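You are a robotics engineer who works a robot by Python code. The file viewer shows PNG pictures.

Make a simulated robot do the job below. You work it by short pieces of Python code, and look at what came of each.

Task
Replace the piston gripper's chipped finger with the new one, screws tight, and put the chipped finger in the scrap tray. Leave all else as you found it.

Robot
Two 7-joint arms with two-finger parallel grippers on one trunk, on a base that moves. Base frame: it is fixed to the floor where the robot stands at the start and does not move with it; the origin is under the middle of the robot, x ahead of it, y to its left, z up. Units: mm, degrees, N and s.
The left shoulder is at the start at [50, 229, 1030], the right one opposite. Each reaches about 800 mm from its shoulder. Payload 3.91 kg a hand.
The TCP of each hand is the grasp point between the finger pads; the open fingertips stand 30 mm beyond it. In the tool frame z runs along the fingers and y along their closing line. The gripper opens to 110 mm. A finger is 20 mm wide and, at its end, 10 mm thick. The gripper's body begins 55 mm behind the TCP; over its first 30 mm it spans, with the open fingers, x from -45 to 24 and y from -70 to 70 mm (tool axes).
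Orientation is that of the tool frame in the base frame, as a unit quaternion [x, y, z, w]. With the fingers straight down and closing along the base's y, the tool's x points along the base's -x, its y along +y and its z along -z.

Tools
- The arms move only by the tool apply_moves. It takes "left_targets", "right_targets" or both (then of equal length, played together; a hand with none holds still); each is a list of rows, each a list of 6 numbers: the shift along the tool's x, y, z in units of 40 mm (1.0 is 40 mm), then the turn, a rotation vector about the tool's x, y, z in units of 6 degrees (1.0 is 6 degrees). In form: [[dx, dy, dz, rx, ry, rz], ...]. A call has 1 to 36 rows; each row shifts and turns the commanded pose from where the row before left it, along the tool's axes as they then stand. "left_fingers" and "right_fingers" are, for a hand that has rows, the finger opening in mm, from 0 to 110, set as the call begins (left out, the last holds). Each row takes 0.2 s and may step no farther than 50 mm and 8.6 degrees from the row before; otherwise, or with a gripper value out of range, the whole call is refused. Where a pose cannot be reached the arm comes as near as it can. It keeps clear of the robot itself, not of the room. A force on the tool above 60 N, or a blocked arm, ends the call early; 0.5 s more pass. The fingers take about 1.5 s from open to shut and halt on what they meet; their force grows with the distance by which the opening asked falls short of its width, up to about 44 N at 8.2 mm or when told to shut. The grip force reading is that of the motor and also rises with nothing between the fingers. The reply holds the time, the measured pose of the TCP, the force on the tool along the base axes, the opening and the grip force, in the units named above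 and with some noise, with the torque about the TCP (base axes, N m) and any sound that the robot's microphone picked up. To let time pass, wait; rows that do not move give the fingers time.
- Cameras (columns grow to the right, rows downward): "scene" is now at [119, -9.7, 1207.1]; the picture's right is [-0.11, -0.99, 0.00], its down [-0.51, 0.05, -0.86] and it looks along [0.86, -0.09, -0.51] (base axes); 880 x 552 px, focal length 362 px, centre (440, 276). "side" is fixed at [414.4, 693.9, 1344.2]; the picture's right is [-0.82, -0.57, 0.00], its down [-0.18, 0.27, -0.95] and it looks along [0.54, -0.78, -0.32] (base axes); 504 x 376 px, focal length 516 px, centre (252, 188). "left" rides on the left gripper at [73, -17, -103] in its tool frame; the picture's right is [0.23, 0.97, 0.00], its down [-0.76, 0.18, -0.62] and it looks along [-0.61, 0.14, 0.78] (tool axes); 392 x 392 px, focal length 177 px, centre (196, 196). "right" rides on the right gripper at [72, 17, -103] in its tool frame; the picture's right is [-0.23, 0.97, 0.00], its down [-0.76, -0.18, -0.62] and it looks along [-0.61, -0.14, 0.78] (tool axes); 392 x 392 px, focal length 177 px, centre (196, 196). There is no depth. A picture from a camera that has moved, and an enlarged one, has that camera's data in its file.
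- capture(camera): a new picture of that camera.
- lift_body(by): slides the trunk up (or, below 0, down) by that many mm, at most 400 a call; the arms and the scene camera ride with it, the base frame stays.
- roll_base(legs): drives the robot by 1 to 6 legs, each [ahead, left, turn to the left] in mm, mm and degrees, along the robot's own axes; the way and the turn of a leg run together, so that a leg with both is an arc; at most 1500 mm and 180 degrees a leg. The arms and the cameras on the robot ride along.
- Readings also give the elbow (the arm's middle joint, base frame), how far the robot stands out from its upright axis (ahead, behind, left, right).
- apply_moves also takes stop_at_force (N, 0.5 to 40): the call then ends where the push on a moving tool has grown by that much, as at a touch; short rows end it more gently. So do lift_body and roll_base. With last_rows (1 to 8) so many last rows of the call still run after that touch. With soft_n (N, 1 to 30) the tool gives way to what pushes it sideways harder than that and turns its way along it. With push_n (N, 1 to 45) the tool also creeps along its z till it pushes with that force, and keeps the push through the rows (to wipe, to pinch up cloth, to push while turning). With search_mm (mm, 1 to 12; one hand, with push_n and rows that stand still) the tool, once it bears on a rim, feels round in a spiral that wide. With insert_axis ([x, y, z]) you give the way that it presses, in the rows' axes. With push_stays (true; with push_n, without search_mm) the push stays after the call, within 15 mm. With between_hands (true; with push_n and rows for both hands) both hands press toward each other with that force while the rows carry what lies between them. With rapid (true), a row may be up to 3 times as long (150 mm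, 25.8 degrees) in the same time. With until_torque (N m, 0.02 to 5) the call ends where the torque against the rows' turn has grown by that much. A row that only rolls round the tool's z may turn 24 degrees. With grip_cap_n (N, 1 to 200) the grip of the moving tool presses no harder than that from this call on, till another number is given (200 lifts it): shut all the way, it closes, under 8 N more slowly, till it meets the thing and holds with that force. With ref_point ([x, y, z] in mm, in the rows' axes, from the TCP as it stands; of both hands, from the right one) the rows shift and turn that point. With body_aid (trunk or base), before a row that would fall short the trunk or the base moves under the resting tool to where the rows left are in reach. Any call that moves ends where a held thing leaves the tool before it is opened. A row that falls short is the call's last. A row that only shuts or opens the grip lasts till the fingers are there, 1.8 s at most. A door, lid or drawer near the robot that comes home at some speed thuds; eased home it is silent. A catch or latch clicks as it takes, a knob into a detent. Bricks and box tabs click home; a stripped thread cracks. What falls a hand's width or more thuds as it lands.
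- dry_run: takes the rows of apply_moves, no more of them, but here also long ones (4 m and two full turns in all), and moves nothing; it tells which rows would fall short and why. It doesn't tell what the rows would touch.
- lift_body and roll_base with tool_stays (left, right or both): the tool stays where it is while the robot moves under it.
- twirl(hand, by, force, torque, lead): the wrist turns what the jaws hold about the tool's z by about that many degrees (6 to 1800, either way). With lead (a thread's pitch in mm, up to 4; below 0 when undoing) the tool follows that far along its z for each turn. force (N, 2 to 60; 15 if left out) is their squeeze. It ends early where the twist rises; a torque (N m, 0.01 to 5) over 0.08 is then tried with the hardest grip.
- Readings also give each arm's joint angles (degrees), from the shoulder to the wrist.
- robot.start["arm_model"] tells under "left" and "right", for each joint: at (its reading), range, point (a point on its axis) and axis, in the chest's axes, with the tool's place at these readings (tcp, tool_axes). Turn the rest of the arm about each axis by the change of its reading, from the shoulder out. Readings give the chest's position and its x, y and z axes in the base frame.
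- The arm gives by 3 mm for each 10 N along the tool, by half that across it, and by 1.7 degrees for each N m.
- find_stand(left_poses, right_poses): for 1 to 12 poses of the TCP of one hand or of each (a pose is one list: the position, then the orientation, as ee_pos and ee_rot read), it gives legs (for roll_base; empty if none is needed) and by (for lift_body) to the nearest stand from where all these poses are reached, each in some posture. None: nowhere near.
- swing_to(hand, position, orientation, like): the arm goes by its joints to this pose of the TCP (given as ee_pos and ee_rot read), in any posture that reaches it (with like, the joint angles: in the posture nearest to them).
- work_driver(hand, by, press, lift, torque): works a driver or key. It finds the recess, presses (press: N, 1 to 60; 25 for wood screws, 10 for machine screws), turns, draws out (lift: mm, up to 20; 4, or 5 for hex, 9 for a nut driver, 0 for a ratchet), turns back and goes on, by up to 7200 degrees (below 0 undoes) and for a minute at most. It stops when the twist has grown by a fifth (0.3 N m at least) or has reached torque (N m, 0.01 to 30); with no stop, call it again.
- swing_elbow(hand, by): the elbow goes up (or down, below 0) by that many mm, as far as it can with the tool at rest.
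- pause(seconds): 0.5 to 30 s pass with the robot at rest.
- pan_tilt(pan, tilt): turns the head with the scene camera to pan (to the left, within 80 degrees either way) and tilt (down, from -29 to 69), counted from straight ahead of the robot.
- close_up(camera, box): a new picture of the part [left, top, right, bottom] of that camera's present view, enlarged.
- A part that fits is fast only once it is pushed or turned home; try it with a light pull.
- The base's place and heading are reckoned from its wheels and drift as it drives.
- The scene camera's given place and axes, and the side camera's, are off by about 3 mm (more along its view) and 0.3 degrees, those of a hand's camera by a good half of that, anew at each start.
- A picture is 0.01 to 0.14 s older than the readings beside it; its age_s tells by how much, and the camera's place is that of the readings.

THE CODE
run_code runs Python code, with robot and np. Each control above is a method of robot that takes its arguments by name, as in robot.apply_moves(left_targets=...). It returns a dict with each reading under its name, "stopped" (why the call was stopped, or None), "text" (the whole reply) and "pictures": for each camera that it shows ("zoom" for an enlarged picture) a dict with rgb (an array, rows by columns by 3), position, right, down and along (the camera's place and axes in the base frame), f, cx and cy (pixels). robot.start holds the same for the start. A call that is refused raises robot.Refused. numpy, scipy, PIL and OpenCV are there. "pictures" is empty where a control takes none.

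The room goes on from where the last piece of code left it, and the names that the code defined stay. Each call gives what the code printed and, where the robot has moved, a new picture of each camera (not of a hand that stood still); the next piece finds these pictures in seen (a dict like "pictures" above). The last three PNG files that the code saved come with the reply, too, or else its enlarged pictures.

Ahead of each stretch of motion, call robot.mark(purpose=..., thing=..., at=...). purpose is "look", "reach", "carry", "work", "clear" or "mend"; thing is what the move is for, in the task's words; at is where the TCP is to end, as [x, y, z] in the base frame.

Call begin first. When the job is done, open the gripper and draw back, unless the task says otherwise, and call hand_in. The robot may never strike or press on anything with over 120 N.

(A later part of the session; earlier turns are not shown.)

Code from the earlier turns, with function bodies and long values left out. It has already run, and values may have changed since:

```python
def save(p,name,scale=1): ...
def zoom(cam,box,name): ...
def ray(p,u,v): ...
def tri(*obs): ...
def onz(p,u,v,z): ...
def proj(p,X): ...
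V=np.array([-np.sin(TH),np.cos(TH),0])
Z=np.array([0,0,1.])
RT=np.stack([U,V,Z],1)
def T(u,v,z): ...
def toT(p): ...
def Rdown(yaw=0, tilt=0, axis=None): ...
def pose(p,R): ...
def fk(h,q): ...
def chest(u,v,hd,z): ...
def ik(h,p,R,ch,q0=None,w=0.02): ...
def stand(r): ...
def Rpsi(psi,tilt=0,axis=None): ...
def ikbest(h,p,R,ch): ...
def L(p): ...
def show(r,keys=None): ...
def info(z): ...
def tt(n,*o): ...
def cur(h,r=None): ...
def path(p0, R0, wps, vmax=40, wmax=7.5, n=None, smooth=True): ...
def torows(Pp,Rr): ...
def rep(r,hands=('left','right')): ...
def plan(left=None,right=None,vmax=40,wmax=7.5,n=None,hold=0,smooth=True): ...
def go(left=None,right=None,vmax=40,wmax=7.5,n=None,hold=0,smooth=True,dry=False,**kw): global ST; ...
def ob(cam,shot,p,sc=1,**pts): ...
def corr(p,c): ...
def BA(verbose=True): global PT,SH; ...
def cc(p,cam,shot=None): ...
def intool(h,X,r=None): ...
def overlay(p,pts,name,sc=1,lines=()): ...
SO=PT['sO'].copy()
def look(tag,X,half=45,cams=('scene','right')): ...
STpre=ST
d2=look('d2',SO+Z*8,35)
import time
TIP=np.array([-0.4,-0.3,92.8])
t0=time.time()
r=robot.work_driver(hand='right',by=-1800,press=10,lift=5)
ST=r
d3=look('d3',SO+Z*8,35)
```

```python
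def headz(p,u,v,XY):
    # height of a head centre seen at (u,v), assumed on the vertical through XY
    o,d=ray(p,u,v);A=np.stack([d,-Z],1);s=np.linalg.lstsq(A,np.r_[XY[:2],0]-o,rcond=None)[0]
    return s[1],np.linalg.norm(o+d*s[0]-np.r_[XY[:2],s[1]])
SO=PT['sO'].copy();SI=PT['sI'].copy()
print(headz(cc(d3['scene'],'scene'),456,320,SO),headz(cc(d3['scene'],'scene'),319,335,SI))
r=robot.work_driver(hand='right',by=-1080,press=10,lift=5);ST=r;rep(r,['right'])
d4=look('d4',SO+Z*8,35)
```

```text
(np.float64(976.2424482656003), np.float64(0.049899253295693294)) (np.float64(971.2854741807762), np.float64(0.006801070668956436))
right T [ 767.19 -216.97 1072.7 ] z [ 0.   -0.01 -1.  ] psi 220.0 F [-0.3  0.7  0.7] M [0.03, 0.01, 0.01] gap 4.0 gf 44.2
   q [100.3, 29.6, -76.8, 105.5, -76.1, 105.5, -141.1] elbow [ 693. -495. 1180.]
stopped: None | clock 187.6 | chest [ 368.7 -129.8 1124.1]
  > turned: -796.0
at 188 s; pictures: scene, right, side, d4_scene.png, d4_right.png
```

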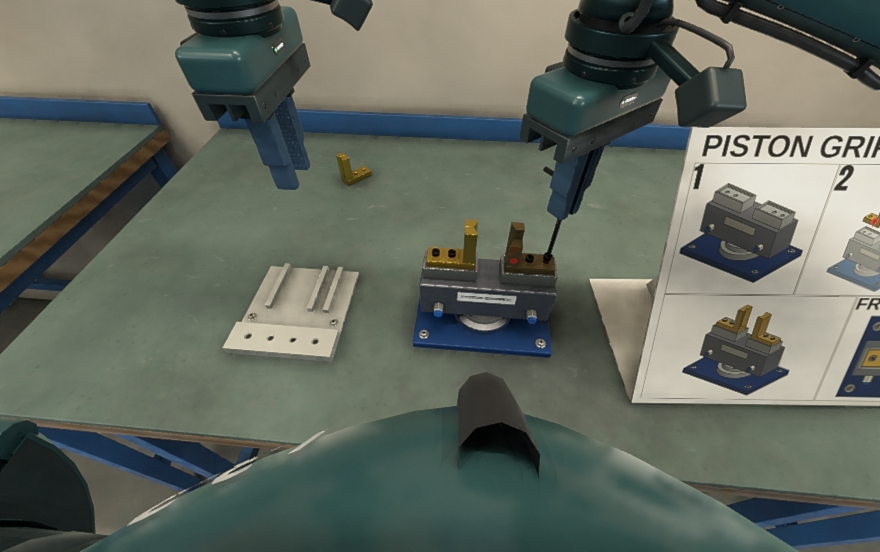

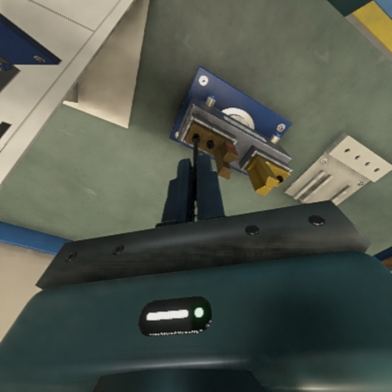

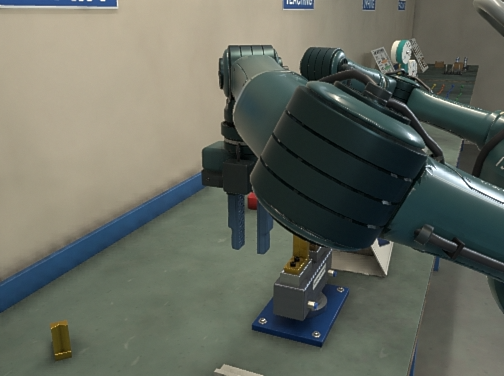

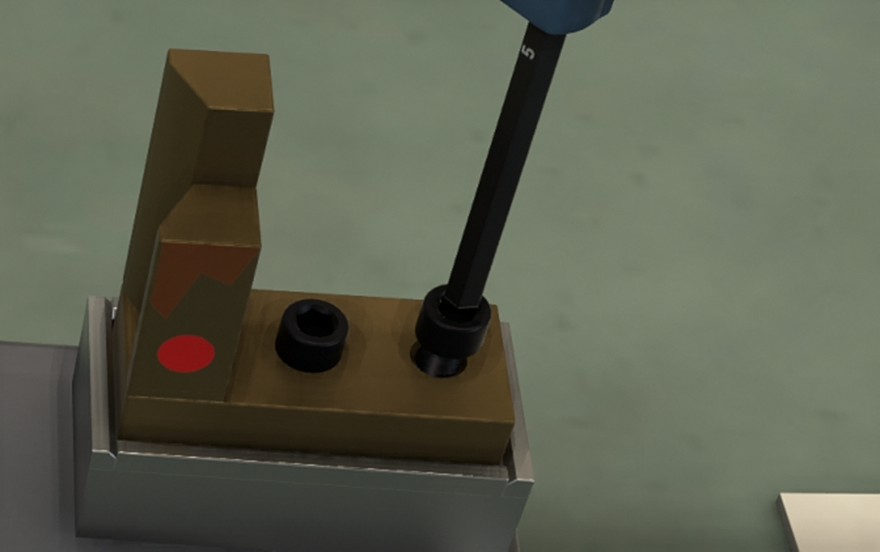

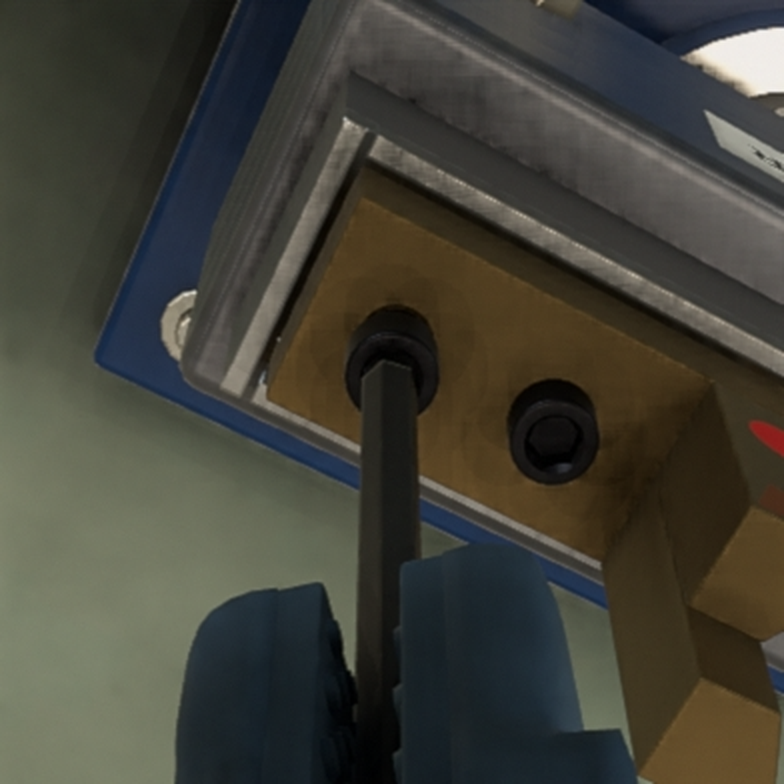

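```python
print(headz(cc(d4['scene'],'scene'),454,309,SO),headz(cc(d4['scene'],'scene'),314,325,SI))
pr,Rr=cur('right')
RD2=Rpsi(195)
PD2=SI+Z*6-RD2@TIP
robot.mark(purpose='reach',thing="chipped finger's inner screw",at=L(PD2))
r=go(right=[(pr+Z*4+V*5,Rpsi(214)),(PD2+Z*5-V*3,Rpsi(200)),(PD2,RD2)],vmax=8)
d5=look('d5',SI+Z*8,35)
```

```text
(np.float64(976.2934611531025), np.float64(0.18979204168735586)) (np.float64(971.0464324324685), np.float64(0.05562949976310738))
right T [ 768.52 -197.06 1070.1 ] z [-0. -0. -1.] psi 194.9 F [ 0.9 -0.5 -0.9] M [-0.02, 0.03, 0.0] gap 4.0 gf 43.8
   q [104.6, 26.9, -82.1, 103.5, -73.5, 101.0, -115.7] elbow [ 695. -481. 1200.]
stopped: None | clock 188.9 | chest [ 369.1 -130.6 1123.2]
  > right joints allow a turn about the tool's z of: [320.0, -60.0]
at 189 s; pictures: scene, right, side, d5_scene.png, d5_right.png
```

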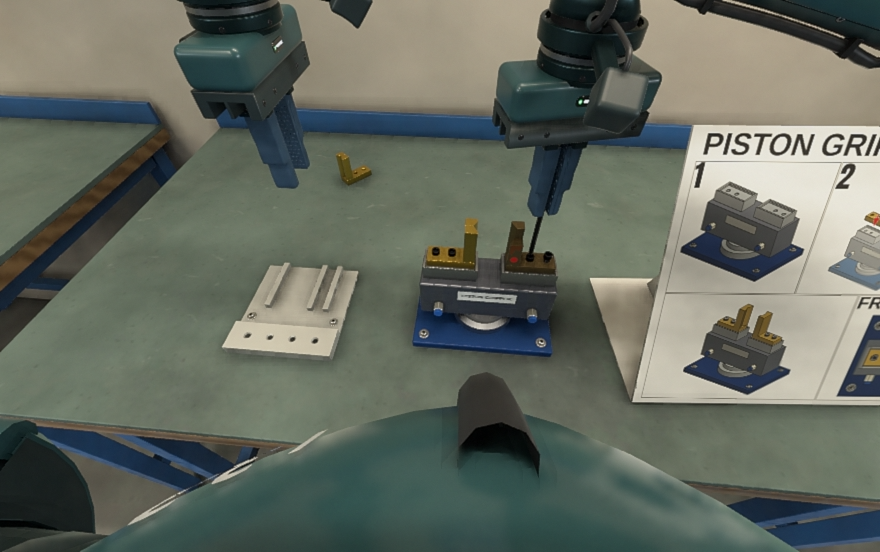

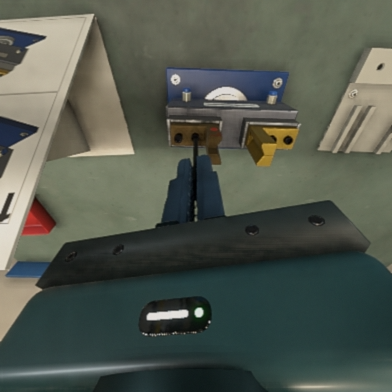

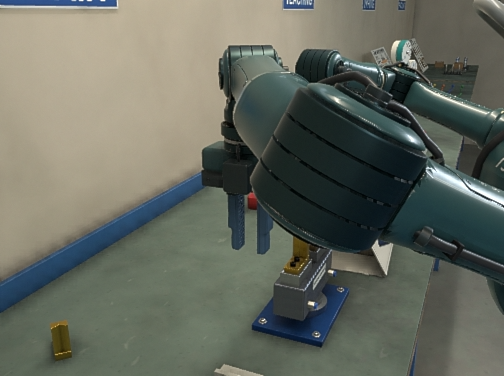

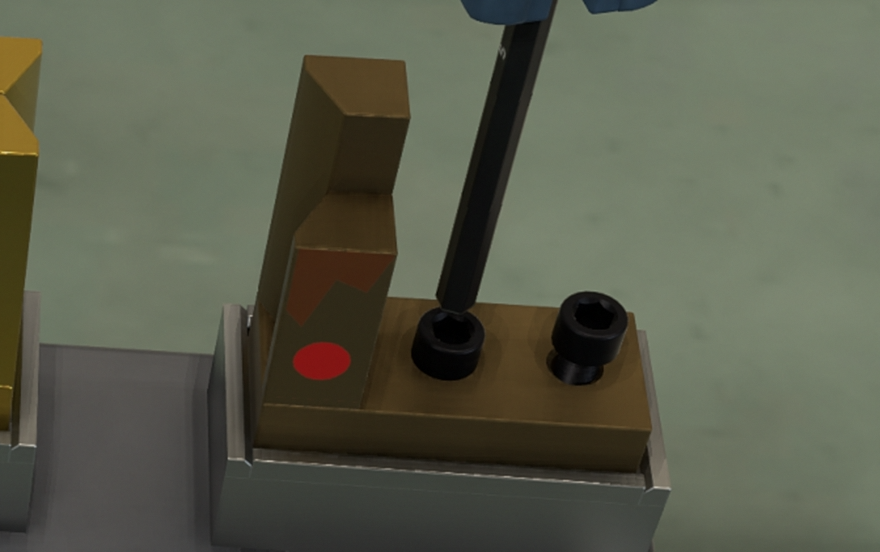

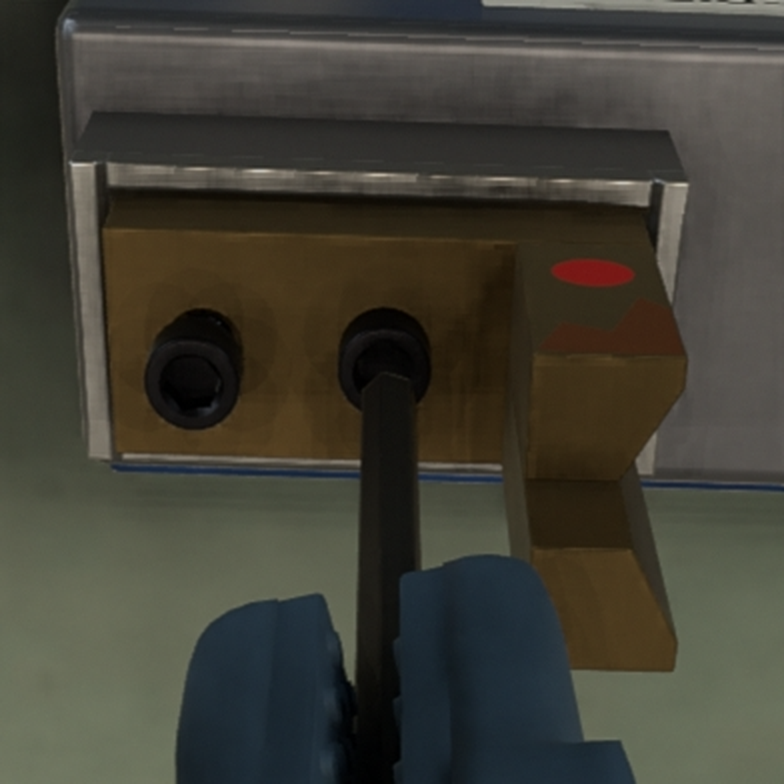

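```python
robot.mark(purpose='work',thing="chipped finger's inner screw",at=L(cur('right')[0]-Z*9))
r=robot.work_driver(hand='right',by=-2000,press=10,lift=5);ST=r;rep(r,['right']);tot=r['turned']
d6=look('d6',SI+Z*8,35)
```

```text
right T [ 768.09 -197.69 1070.5 ] z [ 0.01 -0.   -1.  ] psi 217.4 F [-0.4  0.6 -1.1] M [0.01, -0.04, -0.01] gap 4.0 gf 43.9
   q [101.3, 26.7, -77.6, 103.9, -75.8, 104.4, -137.3] elbow [ 694. -478. 1184.]
stopped: None | clock 242.4 | chest [ 369.  -130.7 1122.8]
  > turned: -754.0
at 242 s; pictures: scene, right, side, d6_scene.png, d6_right.png
```

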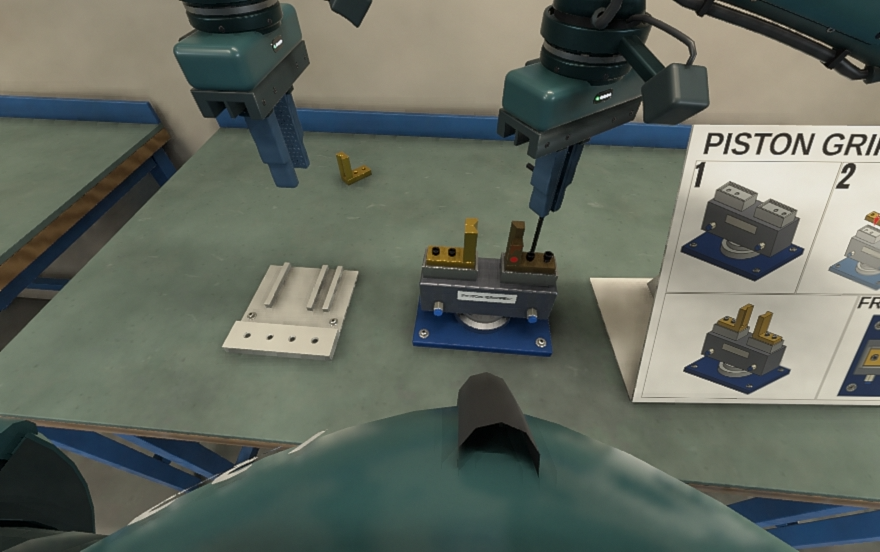

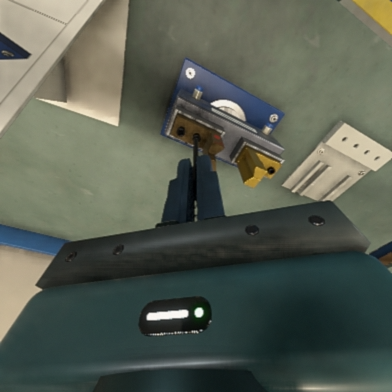

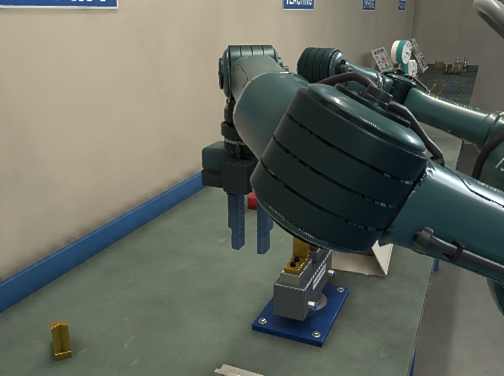

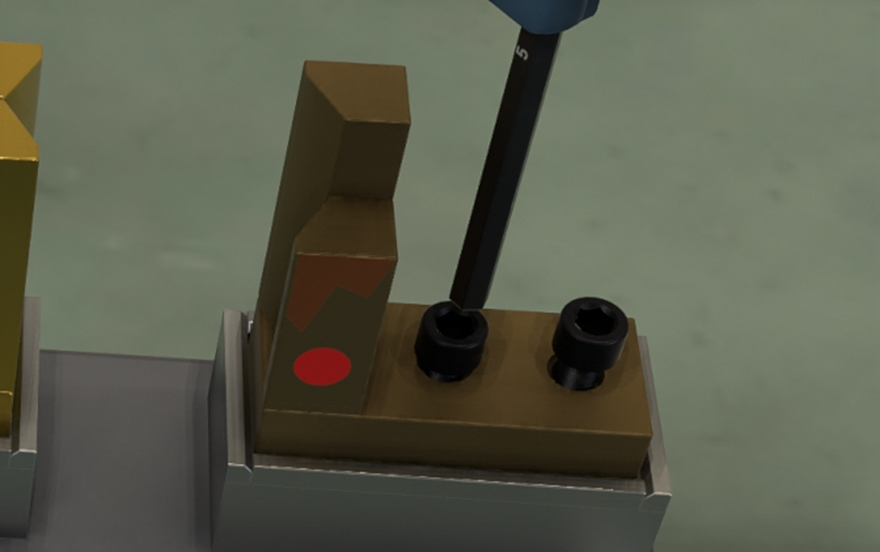

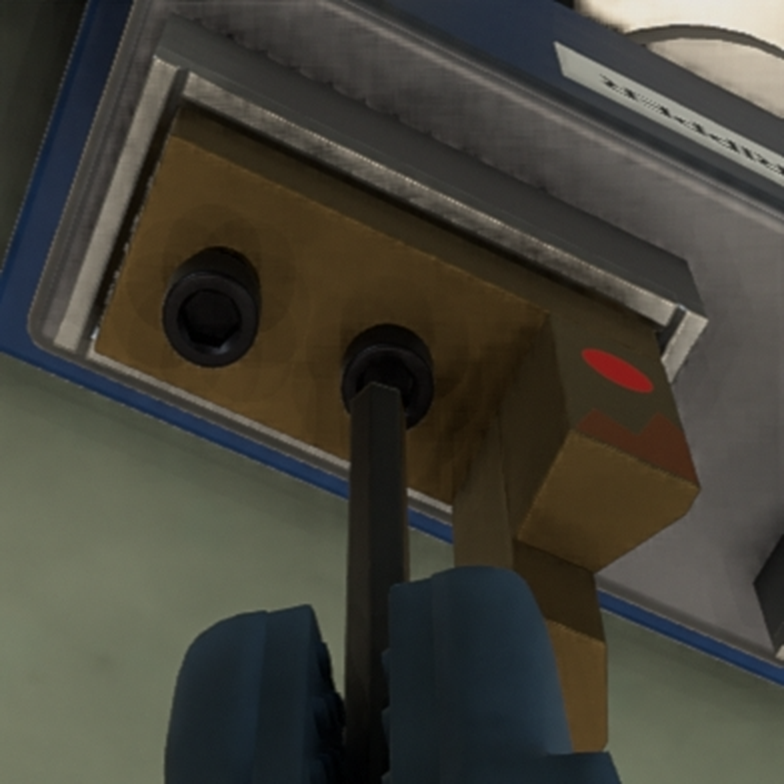

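```python
print(RT.T@cur('right')[1][:,2]*100)
r=robot.work_driver(hand='right',by=-1250,press=10,lift=5);ST=r;rep(r,['right']);tot+=r['turned'];print(tot)
d7=look('d7',SI+Z*8,35)
```

```text
[   0.48   -0.3  -100.  ]
right T [ 767.83 -199.57 1073.5 ] z [ 0.  0. -1.] psi 202.4 F [ 0.7 -0.1 -0.2] M [0.04, -0.02, -0.01] gap 4.0 gf 43.9
   q [100.4, 26.7, -76.4, 103.9, -76.2, 105.1, -122.0] elbow [ 699. -481. 1181.]
stopped: None | clock 289.4 | chest [ 369.6 -130.  1125.4]
  > turned: -1090.0
-1844.0
at 289 s; pictures: scene, right, side, d7_scene.png, d7_right.png
```

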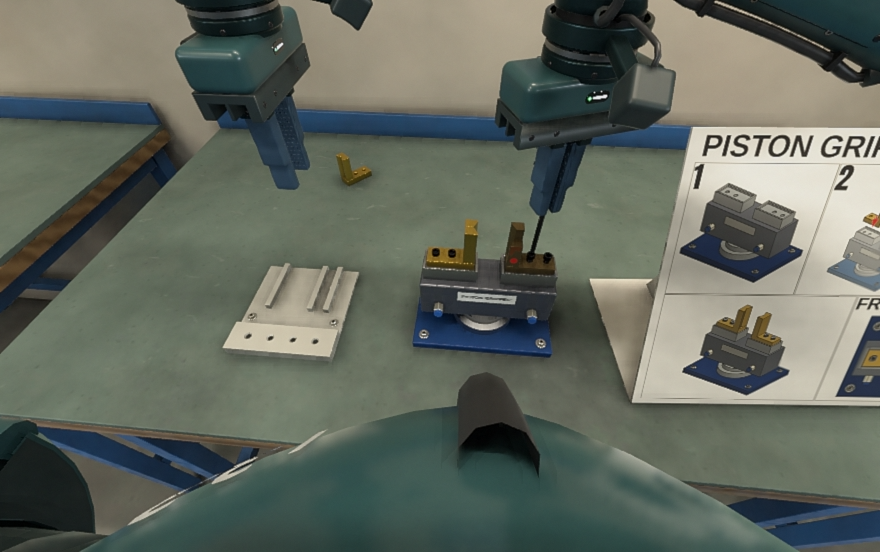

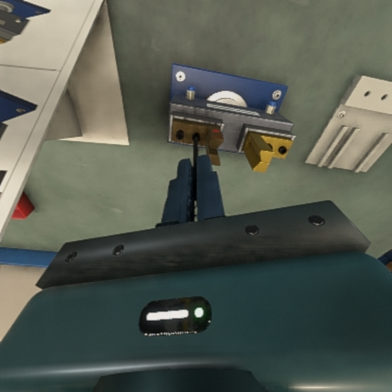

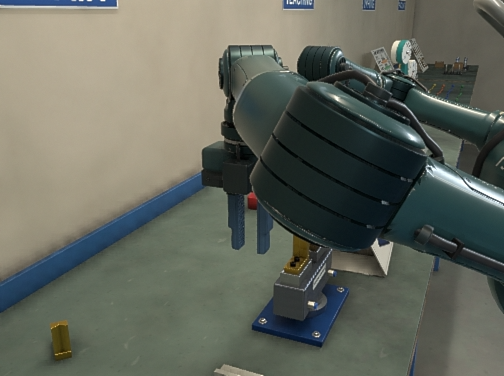

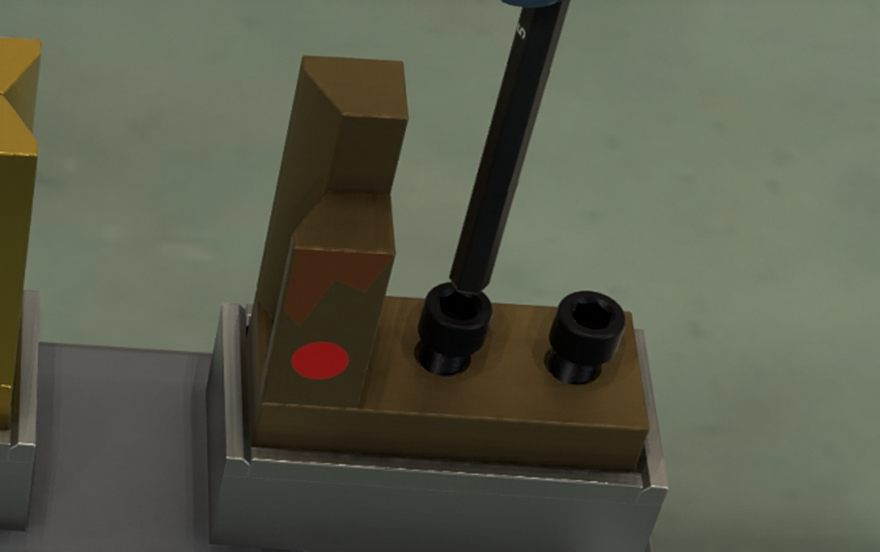

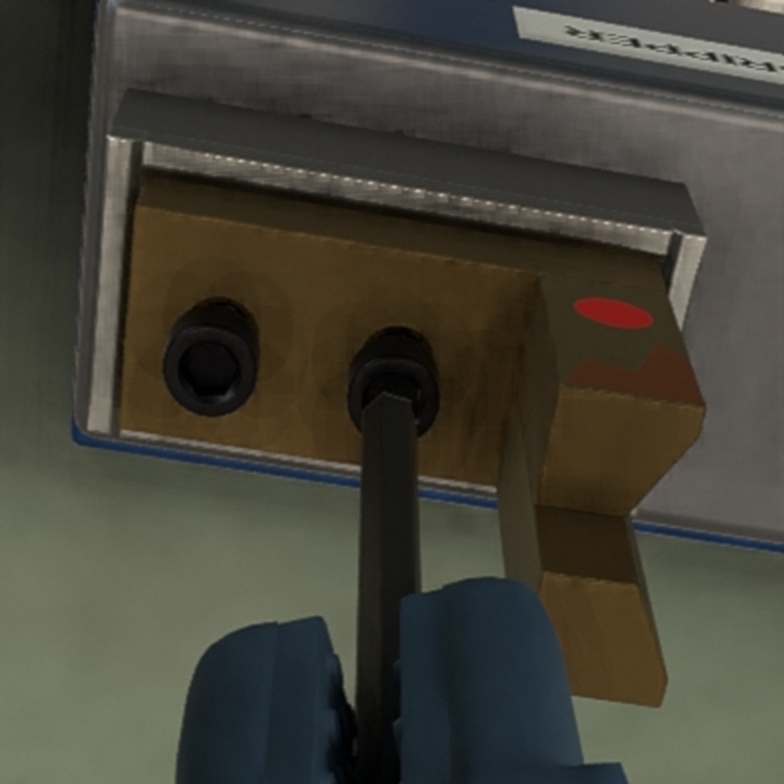

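```python
print(headz(cc(d7['scene'],'scene'),457,306,SI),headz(cc(d7['scene'],'scene'),590,314,SO))
r=robot.work_driver(hand='right',by=-200,press=10,lift=5);ST=r;rep(r,['right']);tot+=r['turned'];print(tot)
d8=look('d8',SI+Z*8,35)
cam1=zoom('scene',[590,30,730,170],'cam1.png')
```

```text
(np.float64(976.6169458295007), np.float64(0.28263230901029857)) (np.float64(976.777264514094), np.float64(0.44701531668991956))
right T [ 767.97 -197.77 1066.8 ] z [ 0.01  0.   -1.  ] psi 154.2 F [-0.4 -0.9  0.6] M [-0.02, 0.0, 0.0] gap 4.0 gf 44.0
   q [103.1, 27.4, -80.6, 104.5, -74.9, 101.5, -74.5] elbow [ 696. -486. 1187.]
stopped: None | clock 300.0 | chest [ 368.8 -130.1 1123. ]
  > turned: -199.0
-2043.0
at 300 s; pictures: scene, right, side, d8_scene.png, d8_right.png, cam1.png
```

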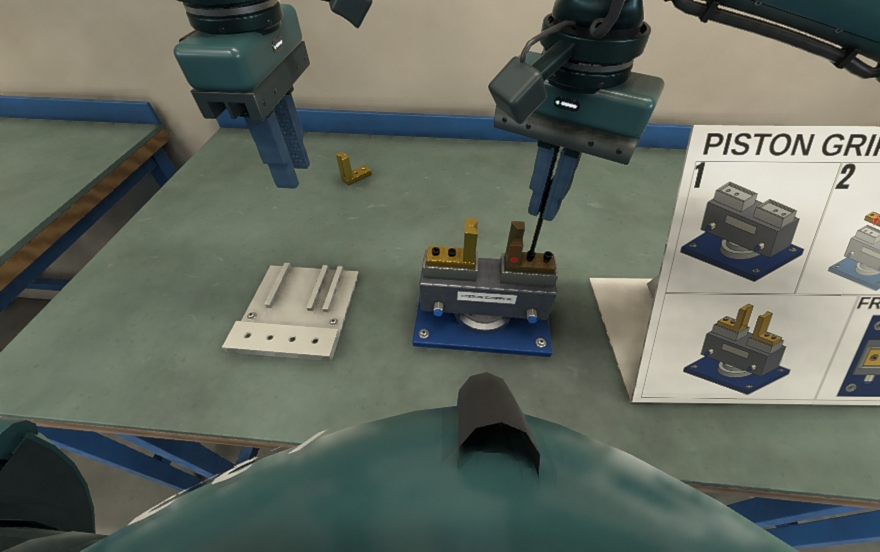

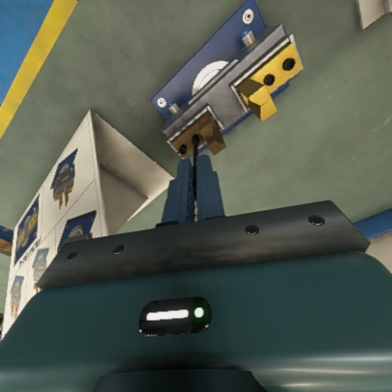

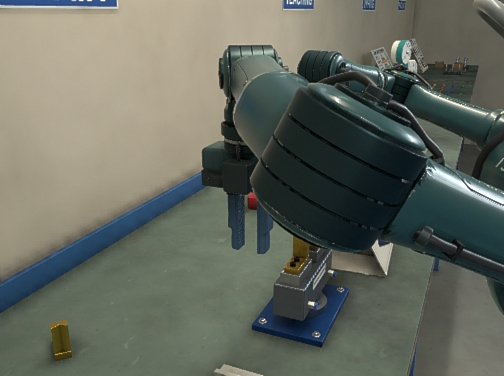

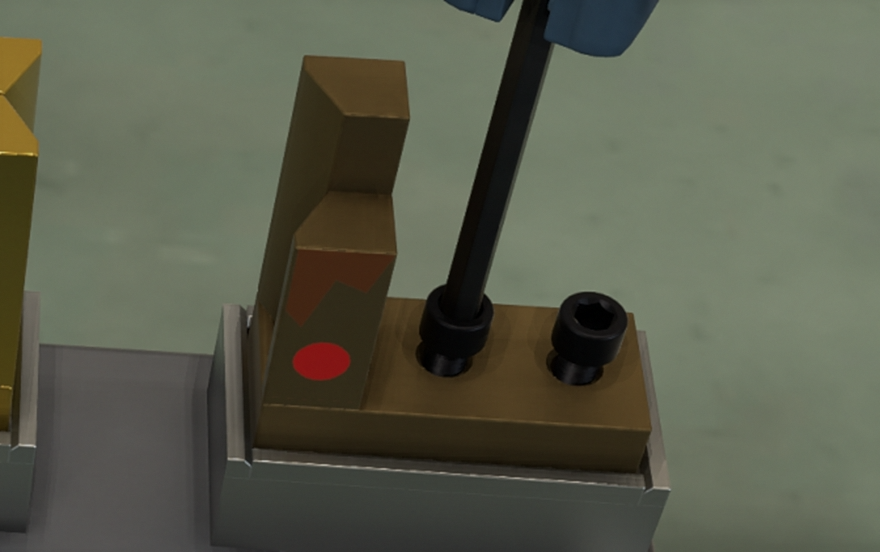

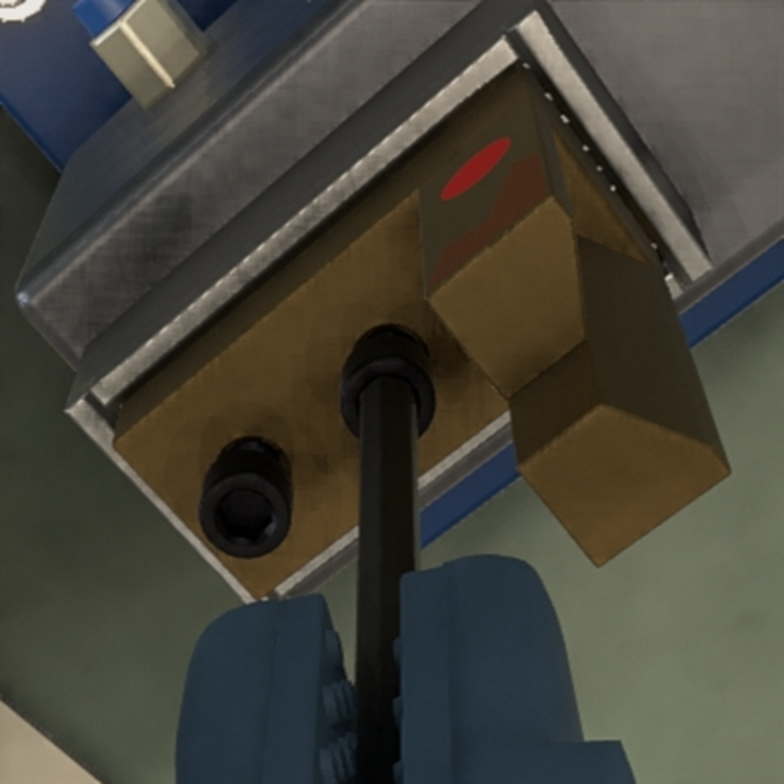

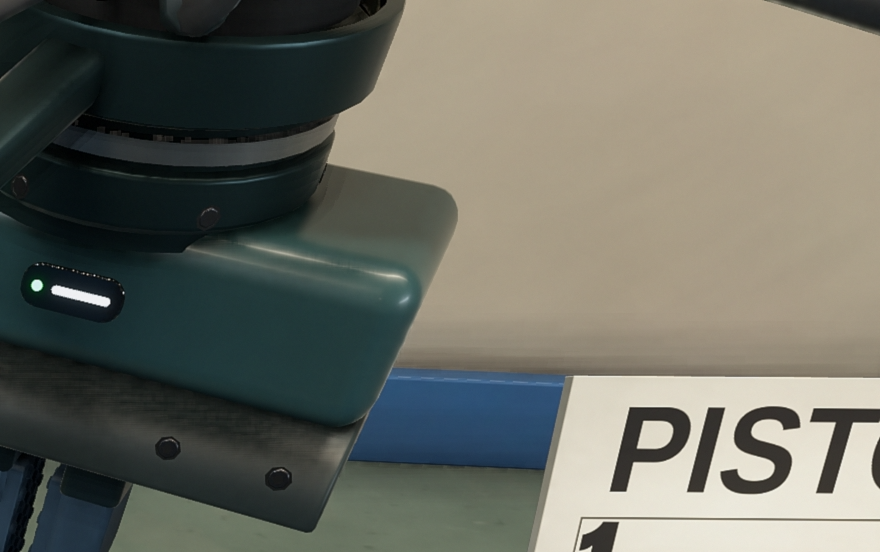

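```python
cam1=zoom('scene',[460,0,660,135],'cam1.png')
cardz=zoom('scene',[620,110,880,410],'card2.png')
CAMT={'left':(np.array([73,-17,-103.]),np.array([[.23,.97,0],[-.76,.18,-.62],[-.61,.14,.78]]).T),'right':(np.array([72,17,-103.]),np.array([[-.23,.97,0],[-.76,-.18,-.62],[-.61,-.14,.78]]).T)}
def boxpts(c,R,lo,hi):
    P_=[c+R@np.array([x,y,z]) for x in (lo[0],hi[0]) for y in (lo[1],hi[1]) for z in (lo[2],hi[2])]
    E=[(P_[i],P_[j]) for i in range(8) for j in range(i+1,8) if bin(i^j).count('1')==1];return P_,E
pr,Rr=cur('right');c,Rc=CAMT['right']
Pb,E=boxpts(pr+Rr@c,Rr@Rc,(-14,-14,-26),(14,14,0))
overlay(cc(cam1,'scene'),Pb,'cam1o.png',1,E)
print(np.array([Rr.T@(p-pr) for p in Pb]).round(0))
```

```text
[[ 102.   10. -115.]
 [  86.    6.  -94.]
 [  80.    5. -132.]
 [  65.    1. -112.]
 [  95.   37. -115.]
 [  79.   33.  -94.]
 [  74.   32. -132.]
 [  58.   28. -112.]]
at 300 s; pictures: cam1.png, card2.png, cam1o.png
```

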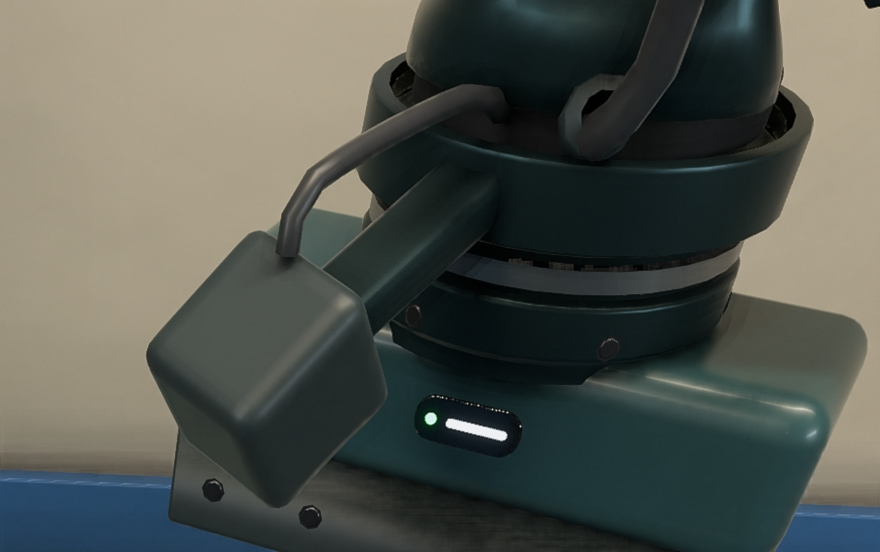

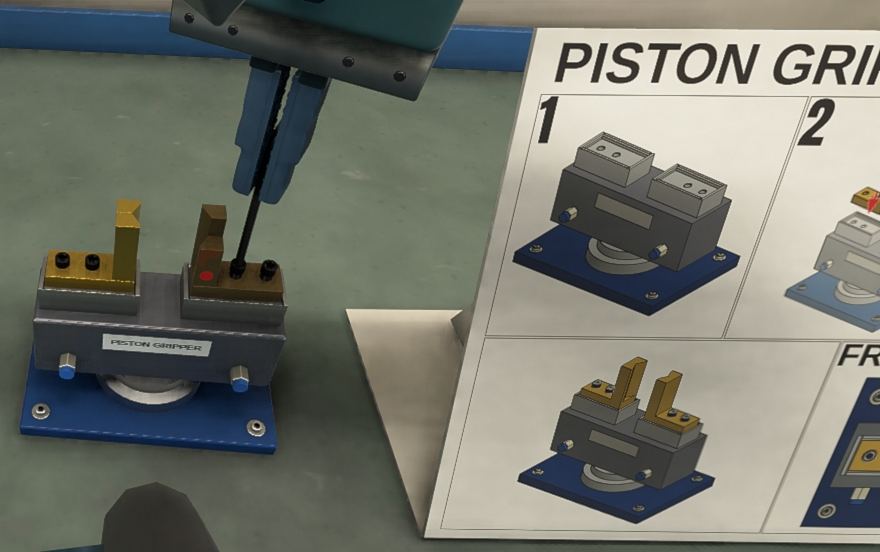

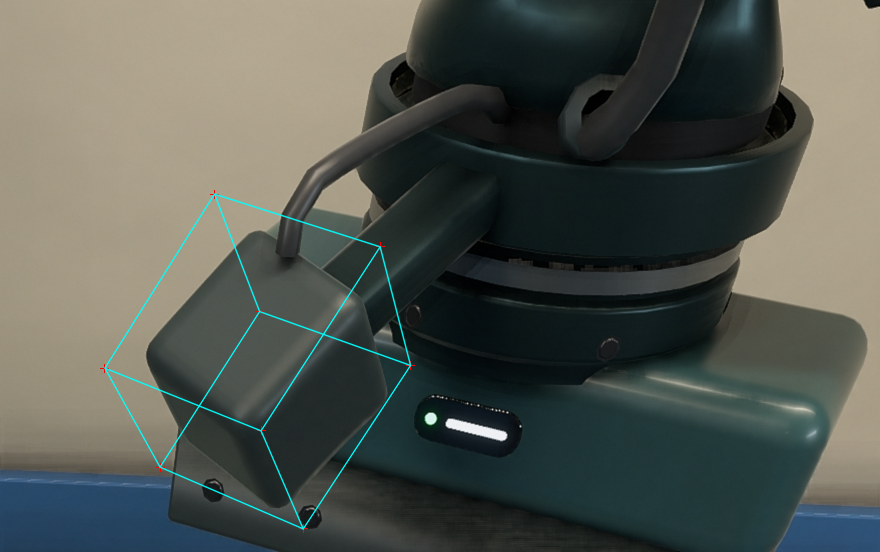

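```python
pr,Rr=cur('right');pl,Rl=cur('left')
RP=T(650,-440,1130)
WR=[(pr+Z*60,Rr),(RP,Rpsi(150))]
GI=T(767.8,-200.8,998.5)
WL=[(pl*0.8+0.2*(GI+Z*70),Rl),(GI+Z*75+V*20,Rpsi(270)),(GI+Z*50,Rpsi(270))]
ch=chest(369,-130,0,1123)
print(ik('right',RP,Rpsi(150),ch,ST['right_joint angles']))
a=path(pr,Rr,WR,25,6,16)[0];b=path(pl,Rl,WL,25,6,16)[0]
print(np.c_[[toT(x) for x in a],[toT(x) for x in b]].round(0))
go(left=WL,right=WR,vmax=25,wmax=6,dry=True)
```

```text
(array([132.41,  76.14, -92.16, 125.67, -56.93, 114.5 , -93.3 ]), np.float64(0.020742080321382854), [array([ 419., -359., 1123.]), array([ 488.61, -655.17, 1185.6 ]), array([ 650.  , -439.99, 1319.99])])
[[ 768. -198. 1067.  776.   56. 1089.]
 [ 768. -198. 1078.  776.   47. 1089.]
 [ 768. -198. 1096.  775.   33. 1087.]
 [ 766. -201. 1115.  775.   15. 1086.]
 [ 761. -212. 1125.  774.   -4. 1085.]
 [ 752. -231. 1127.  773.  -22. 1083.]
 [ 742. -251. 1128.  773.  -41. 1082.]
 [ 732. -271. 1128.  772.  -60. 1081.]
 [ 722. -292. 1128.  771.  -78. 1080.]
 [ 712. -312. 1128.  771.  -97. 1079.]
 [ 702. -333. 1129.  770. -115. 1078.]
 [ 692. -353. 1129.  769. -134. 1076.]
 [ 682. -374. 1129.  769. -152. 1075.]
 [ 672. -394. 1129.  768. -170. 1073.]
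 [ 663. -414. 1130.  768. -185. 1065.]
 [ 655. -430. 1130.  768. -195. 1056.]
 [ 650. -440. 1130.  768. -201. 1048.]]
15 rows: every row is in reach
at 300 s; pictures: scene, side
```

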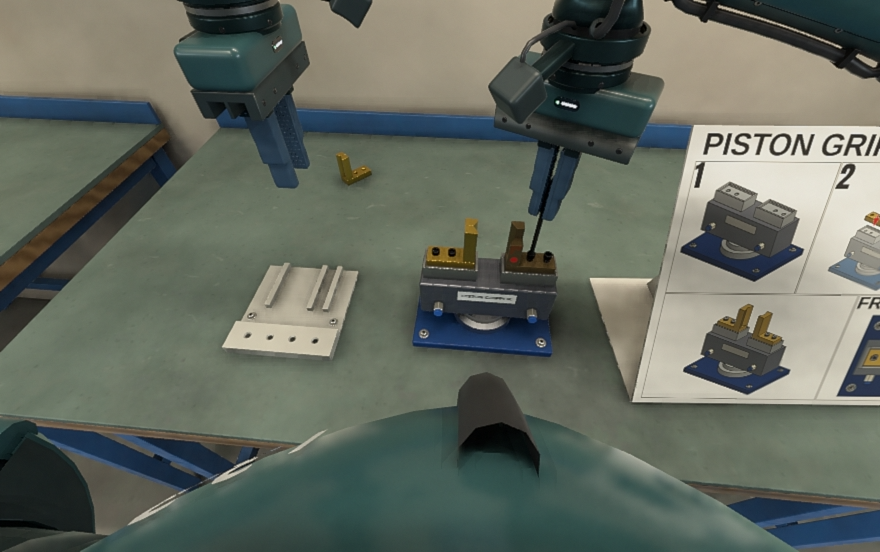

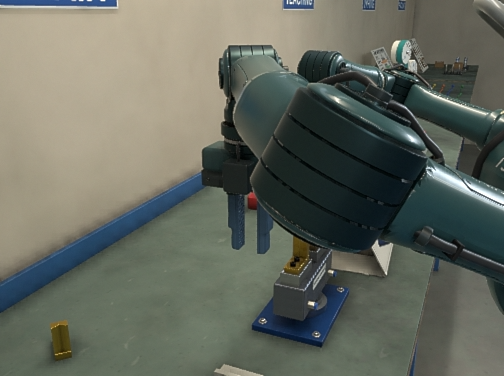

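```python
robot.mark(purpose='clear',thing='hex key',at=L(RP))
r=go(right=[(pr+Z*14,Rr)],n=3)
d9=look('d9',SI+Z*8,35)
```

```text
right T [ 768.19 -197.71 1081.2 ] z [ 0.01  0.   -1.  ] psi 154.2 F [0.5 0.1 0.3] M [0.02, 0.0, -0.01] gap 4.0 gf 43.8
   q [107.3, 27.4, -83.1, 103.2, -71.7, 100.3, -75.6] elbow [ 690. -484. 1211.]
stopped: None | clock 301.0 | chest [ 368.8 -130.1 1122.7]
  > right joints allow a turn about the tool's z of: [280.0, -100.0]
at 301 s; pictures: scene, right, side, d9_scene.png, d9_right.png
```

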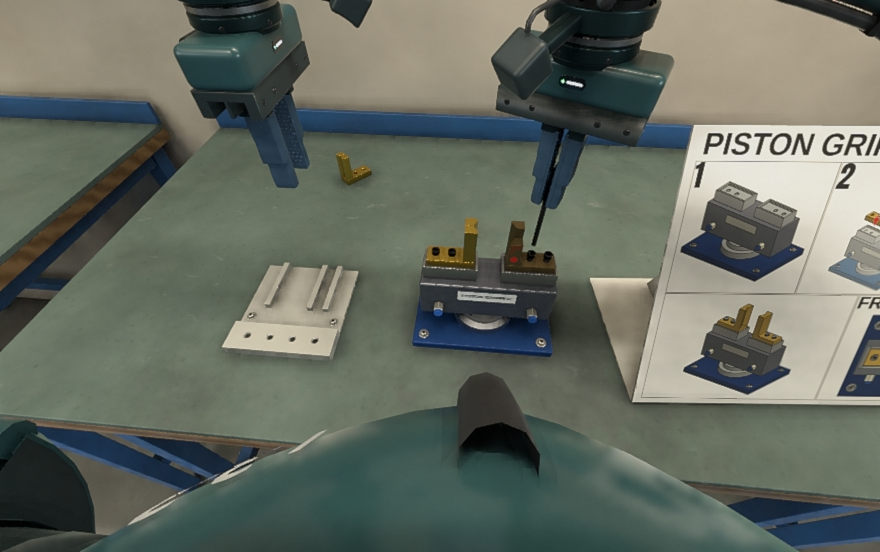

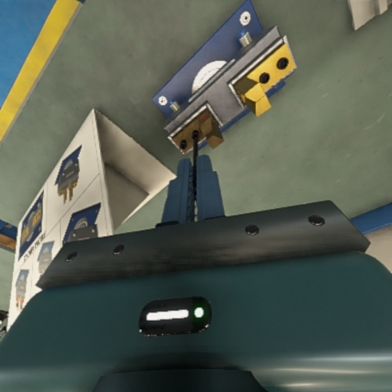

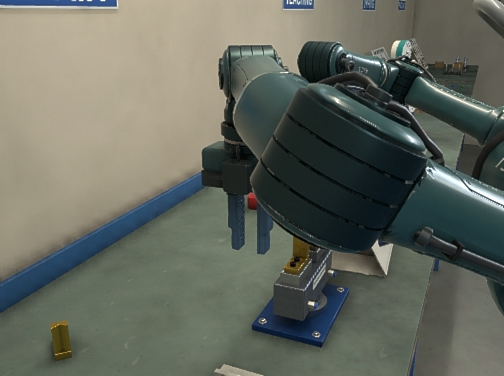

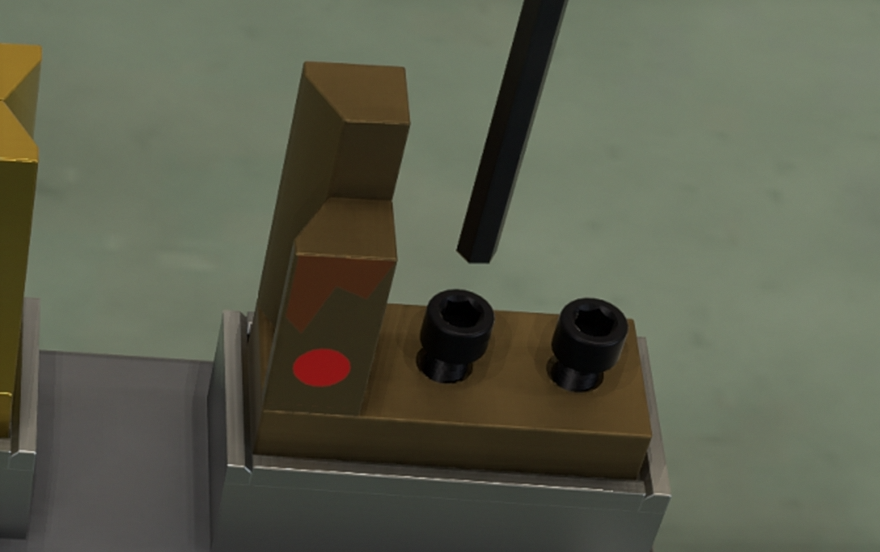

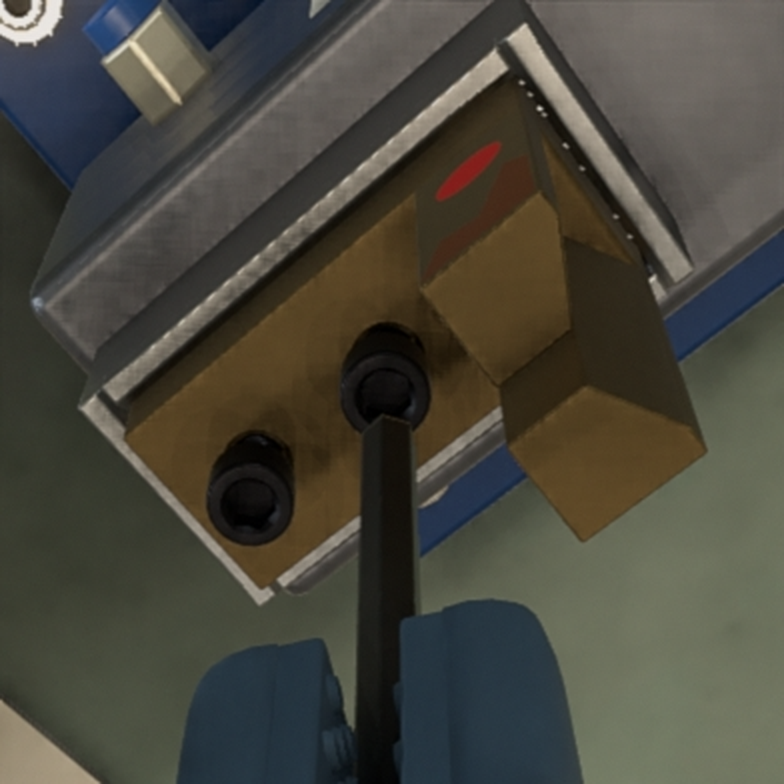

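```python
pr,Rr=cur('right');pl,Rl=cur('left')
WR=[(pr+Z*35-V*10,Rr),(RP,Rpsi(150))]
WL=[(pl*0.8+0.2*(GI+Z*70),Rl),(GI+Z*75+V*15,Rpsi(270)),(GI+Z*50,Rpsi(270))]
robot.mark(purpose='reach',thing="chipped finger's inner screw",at=L(GI))
r=go(left=WL,right=WR,vmax=25,wmax=6,left_fingers=20)
e1=look('e1',SI+Z*20,45,('scene','left'))
```

```text
left T [ 767.76 -201.5  1048.3 ] z [ 0.01  0.   -1.  ] psi 269.9 F [-0.9  0.7  0.1] M [-0.03, 0.03, -0.02] gap 19.5 gf 0.0
   q [118.2, 1.3, -102.4, 86.0, -61.0, 81.7, -10.9] elbow [ 695.   85. 1271.]
right T [ 649.53 -440.23 1130.2 ] z [-0.   -0.01 -1.  ] psi 150.0 F [-0.2  0.2 -0.4] M [-0.02, 0.01, 0.01] gap 4.0 gf 43.3
   q [124.8, 76.6, -84.8, 126.5, -58.0, 115.6, -92.3] elbow [ 495. -655. 1184.]
stopped: None | clock 304.3 | chest [ 368.3 -128.8 1131.5]
  > left joints allow a turn about the tool's z of: [160.0, -210.0]
  > right joints allow a turn about the tool's z of: [270.0, -80.0]
at 304 s; pictures: scene, right, left, side, e1_scene.png, e1_left.png
```

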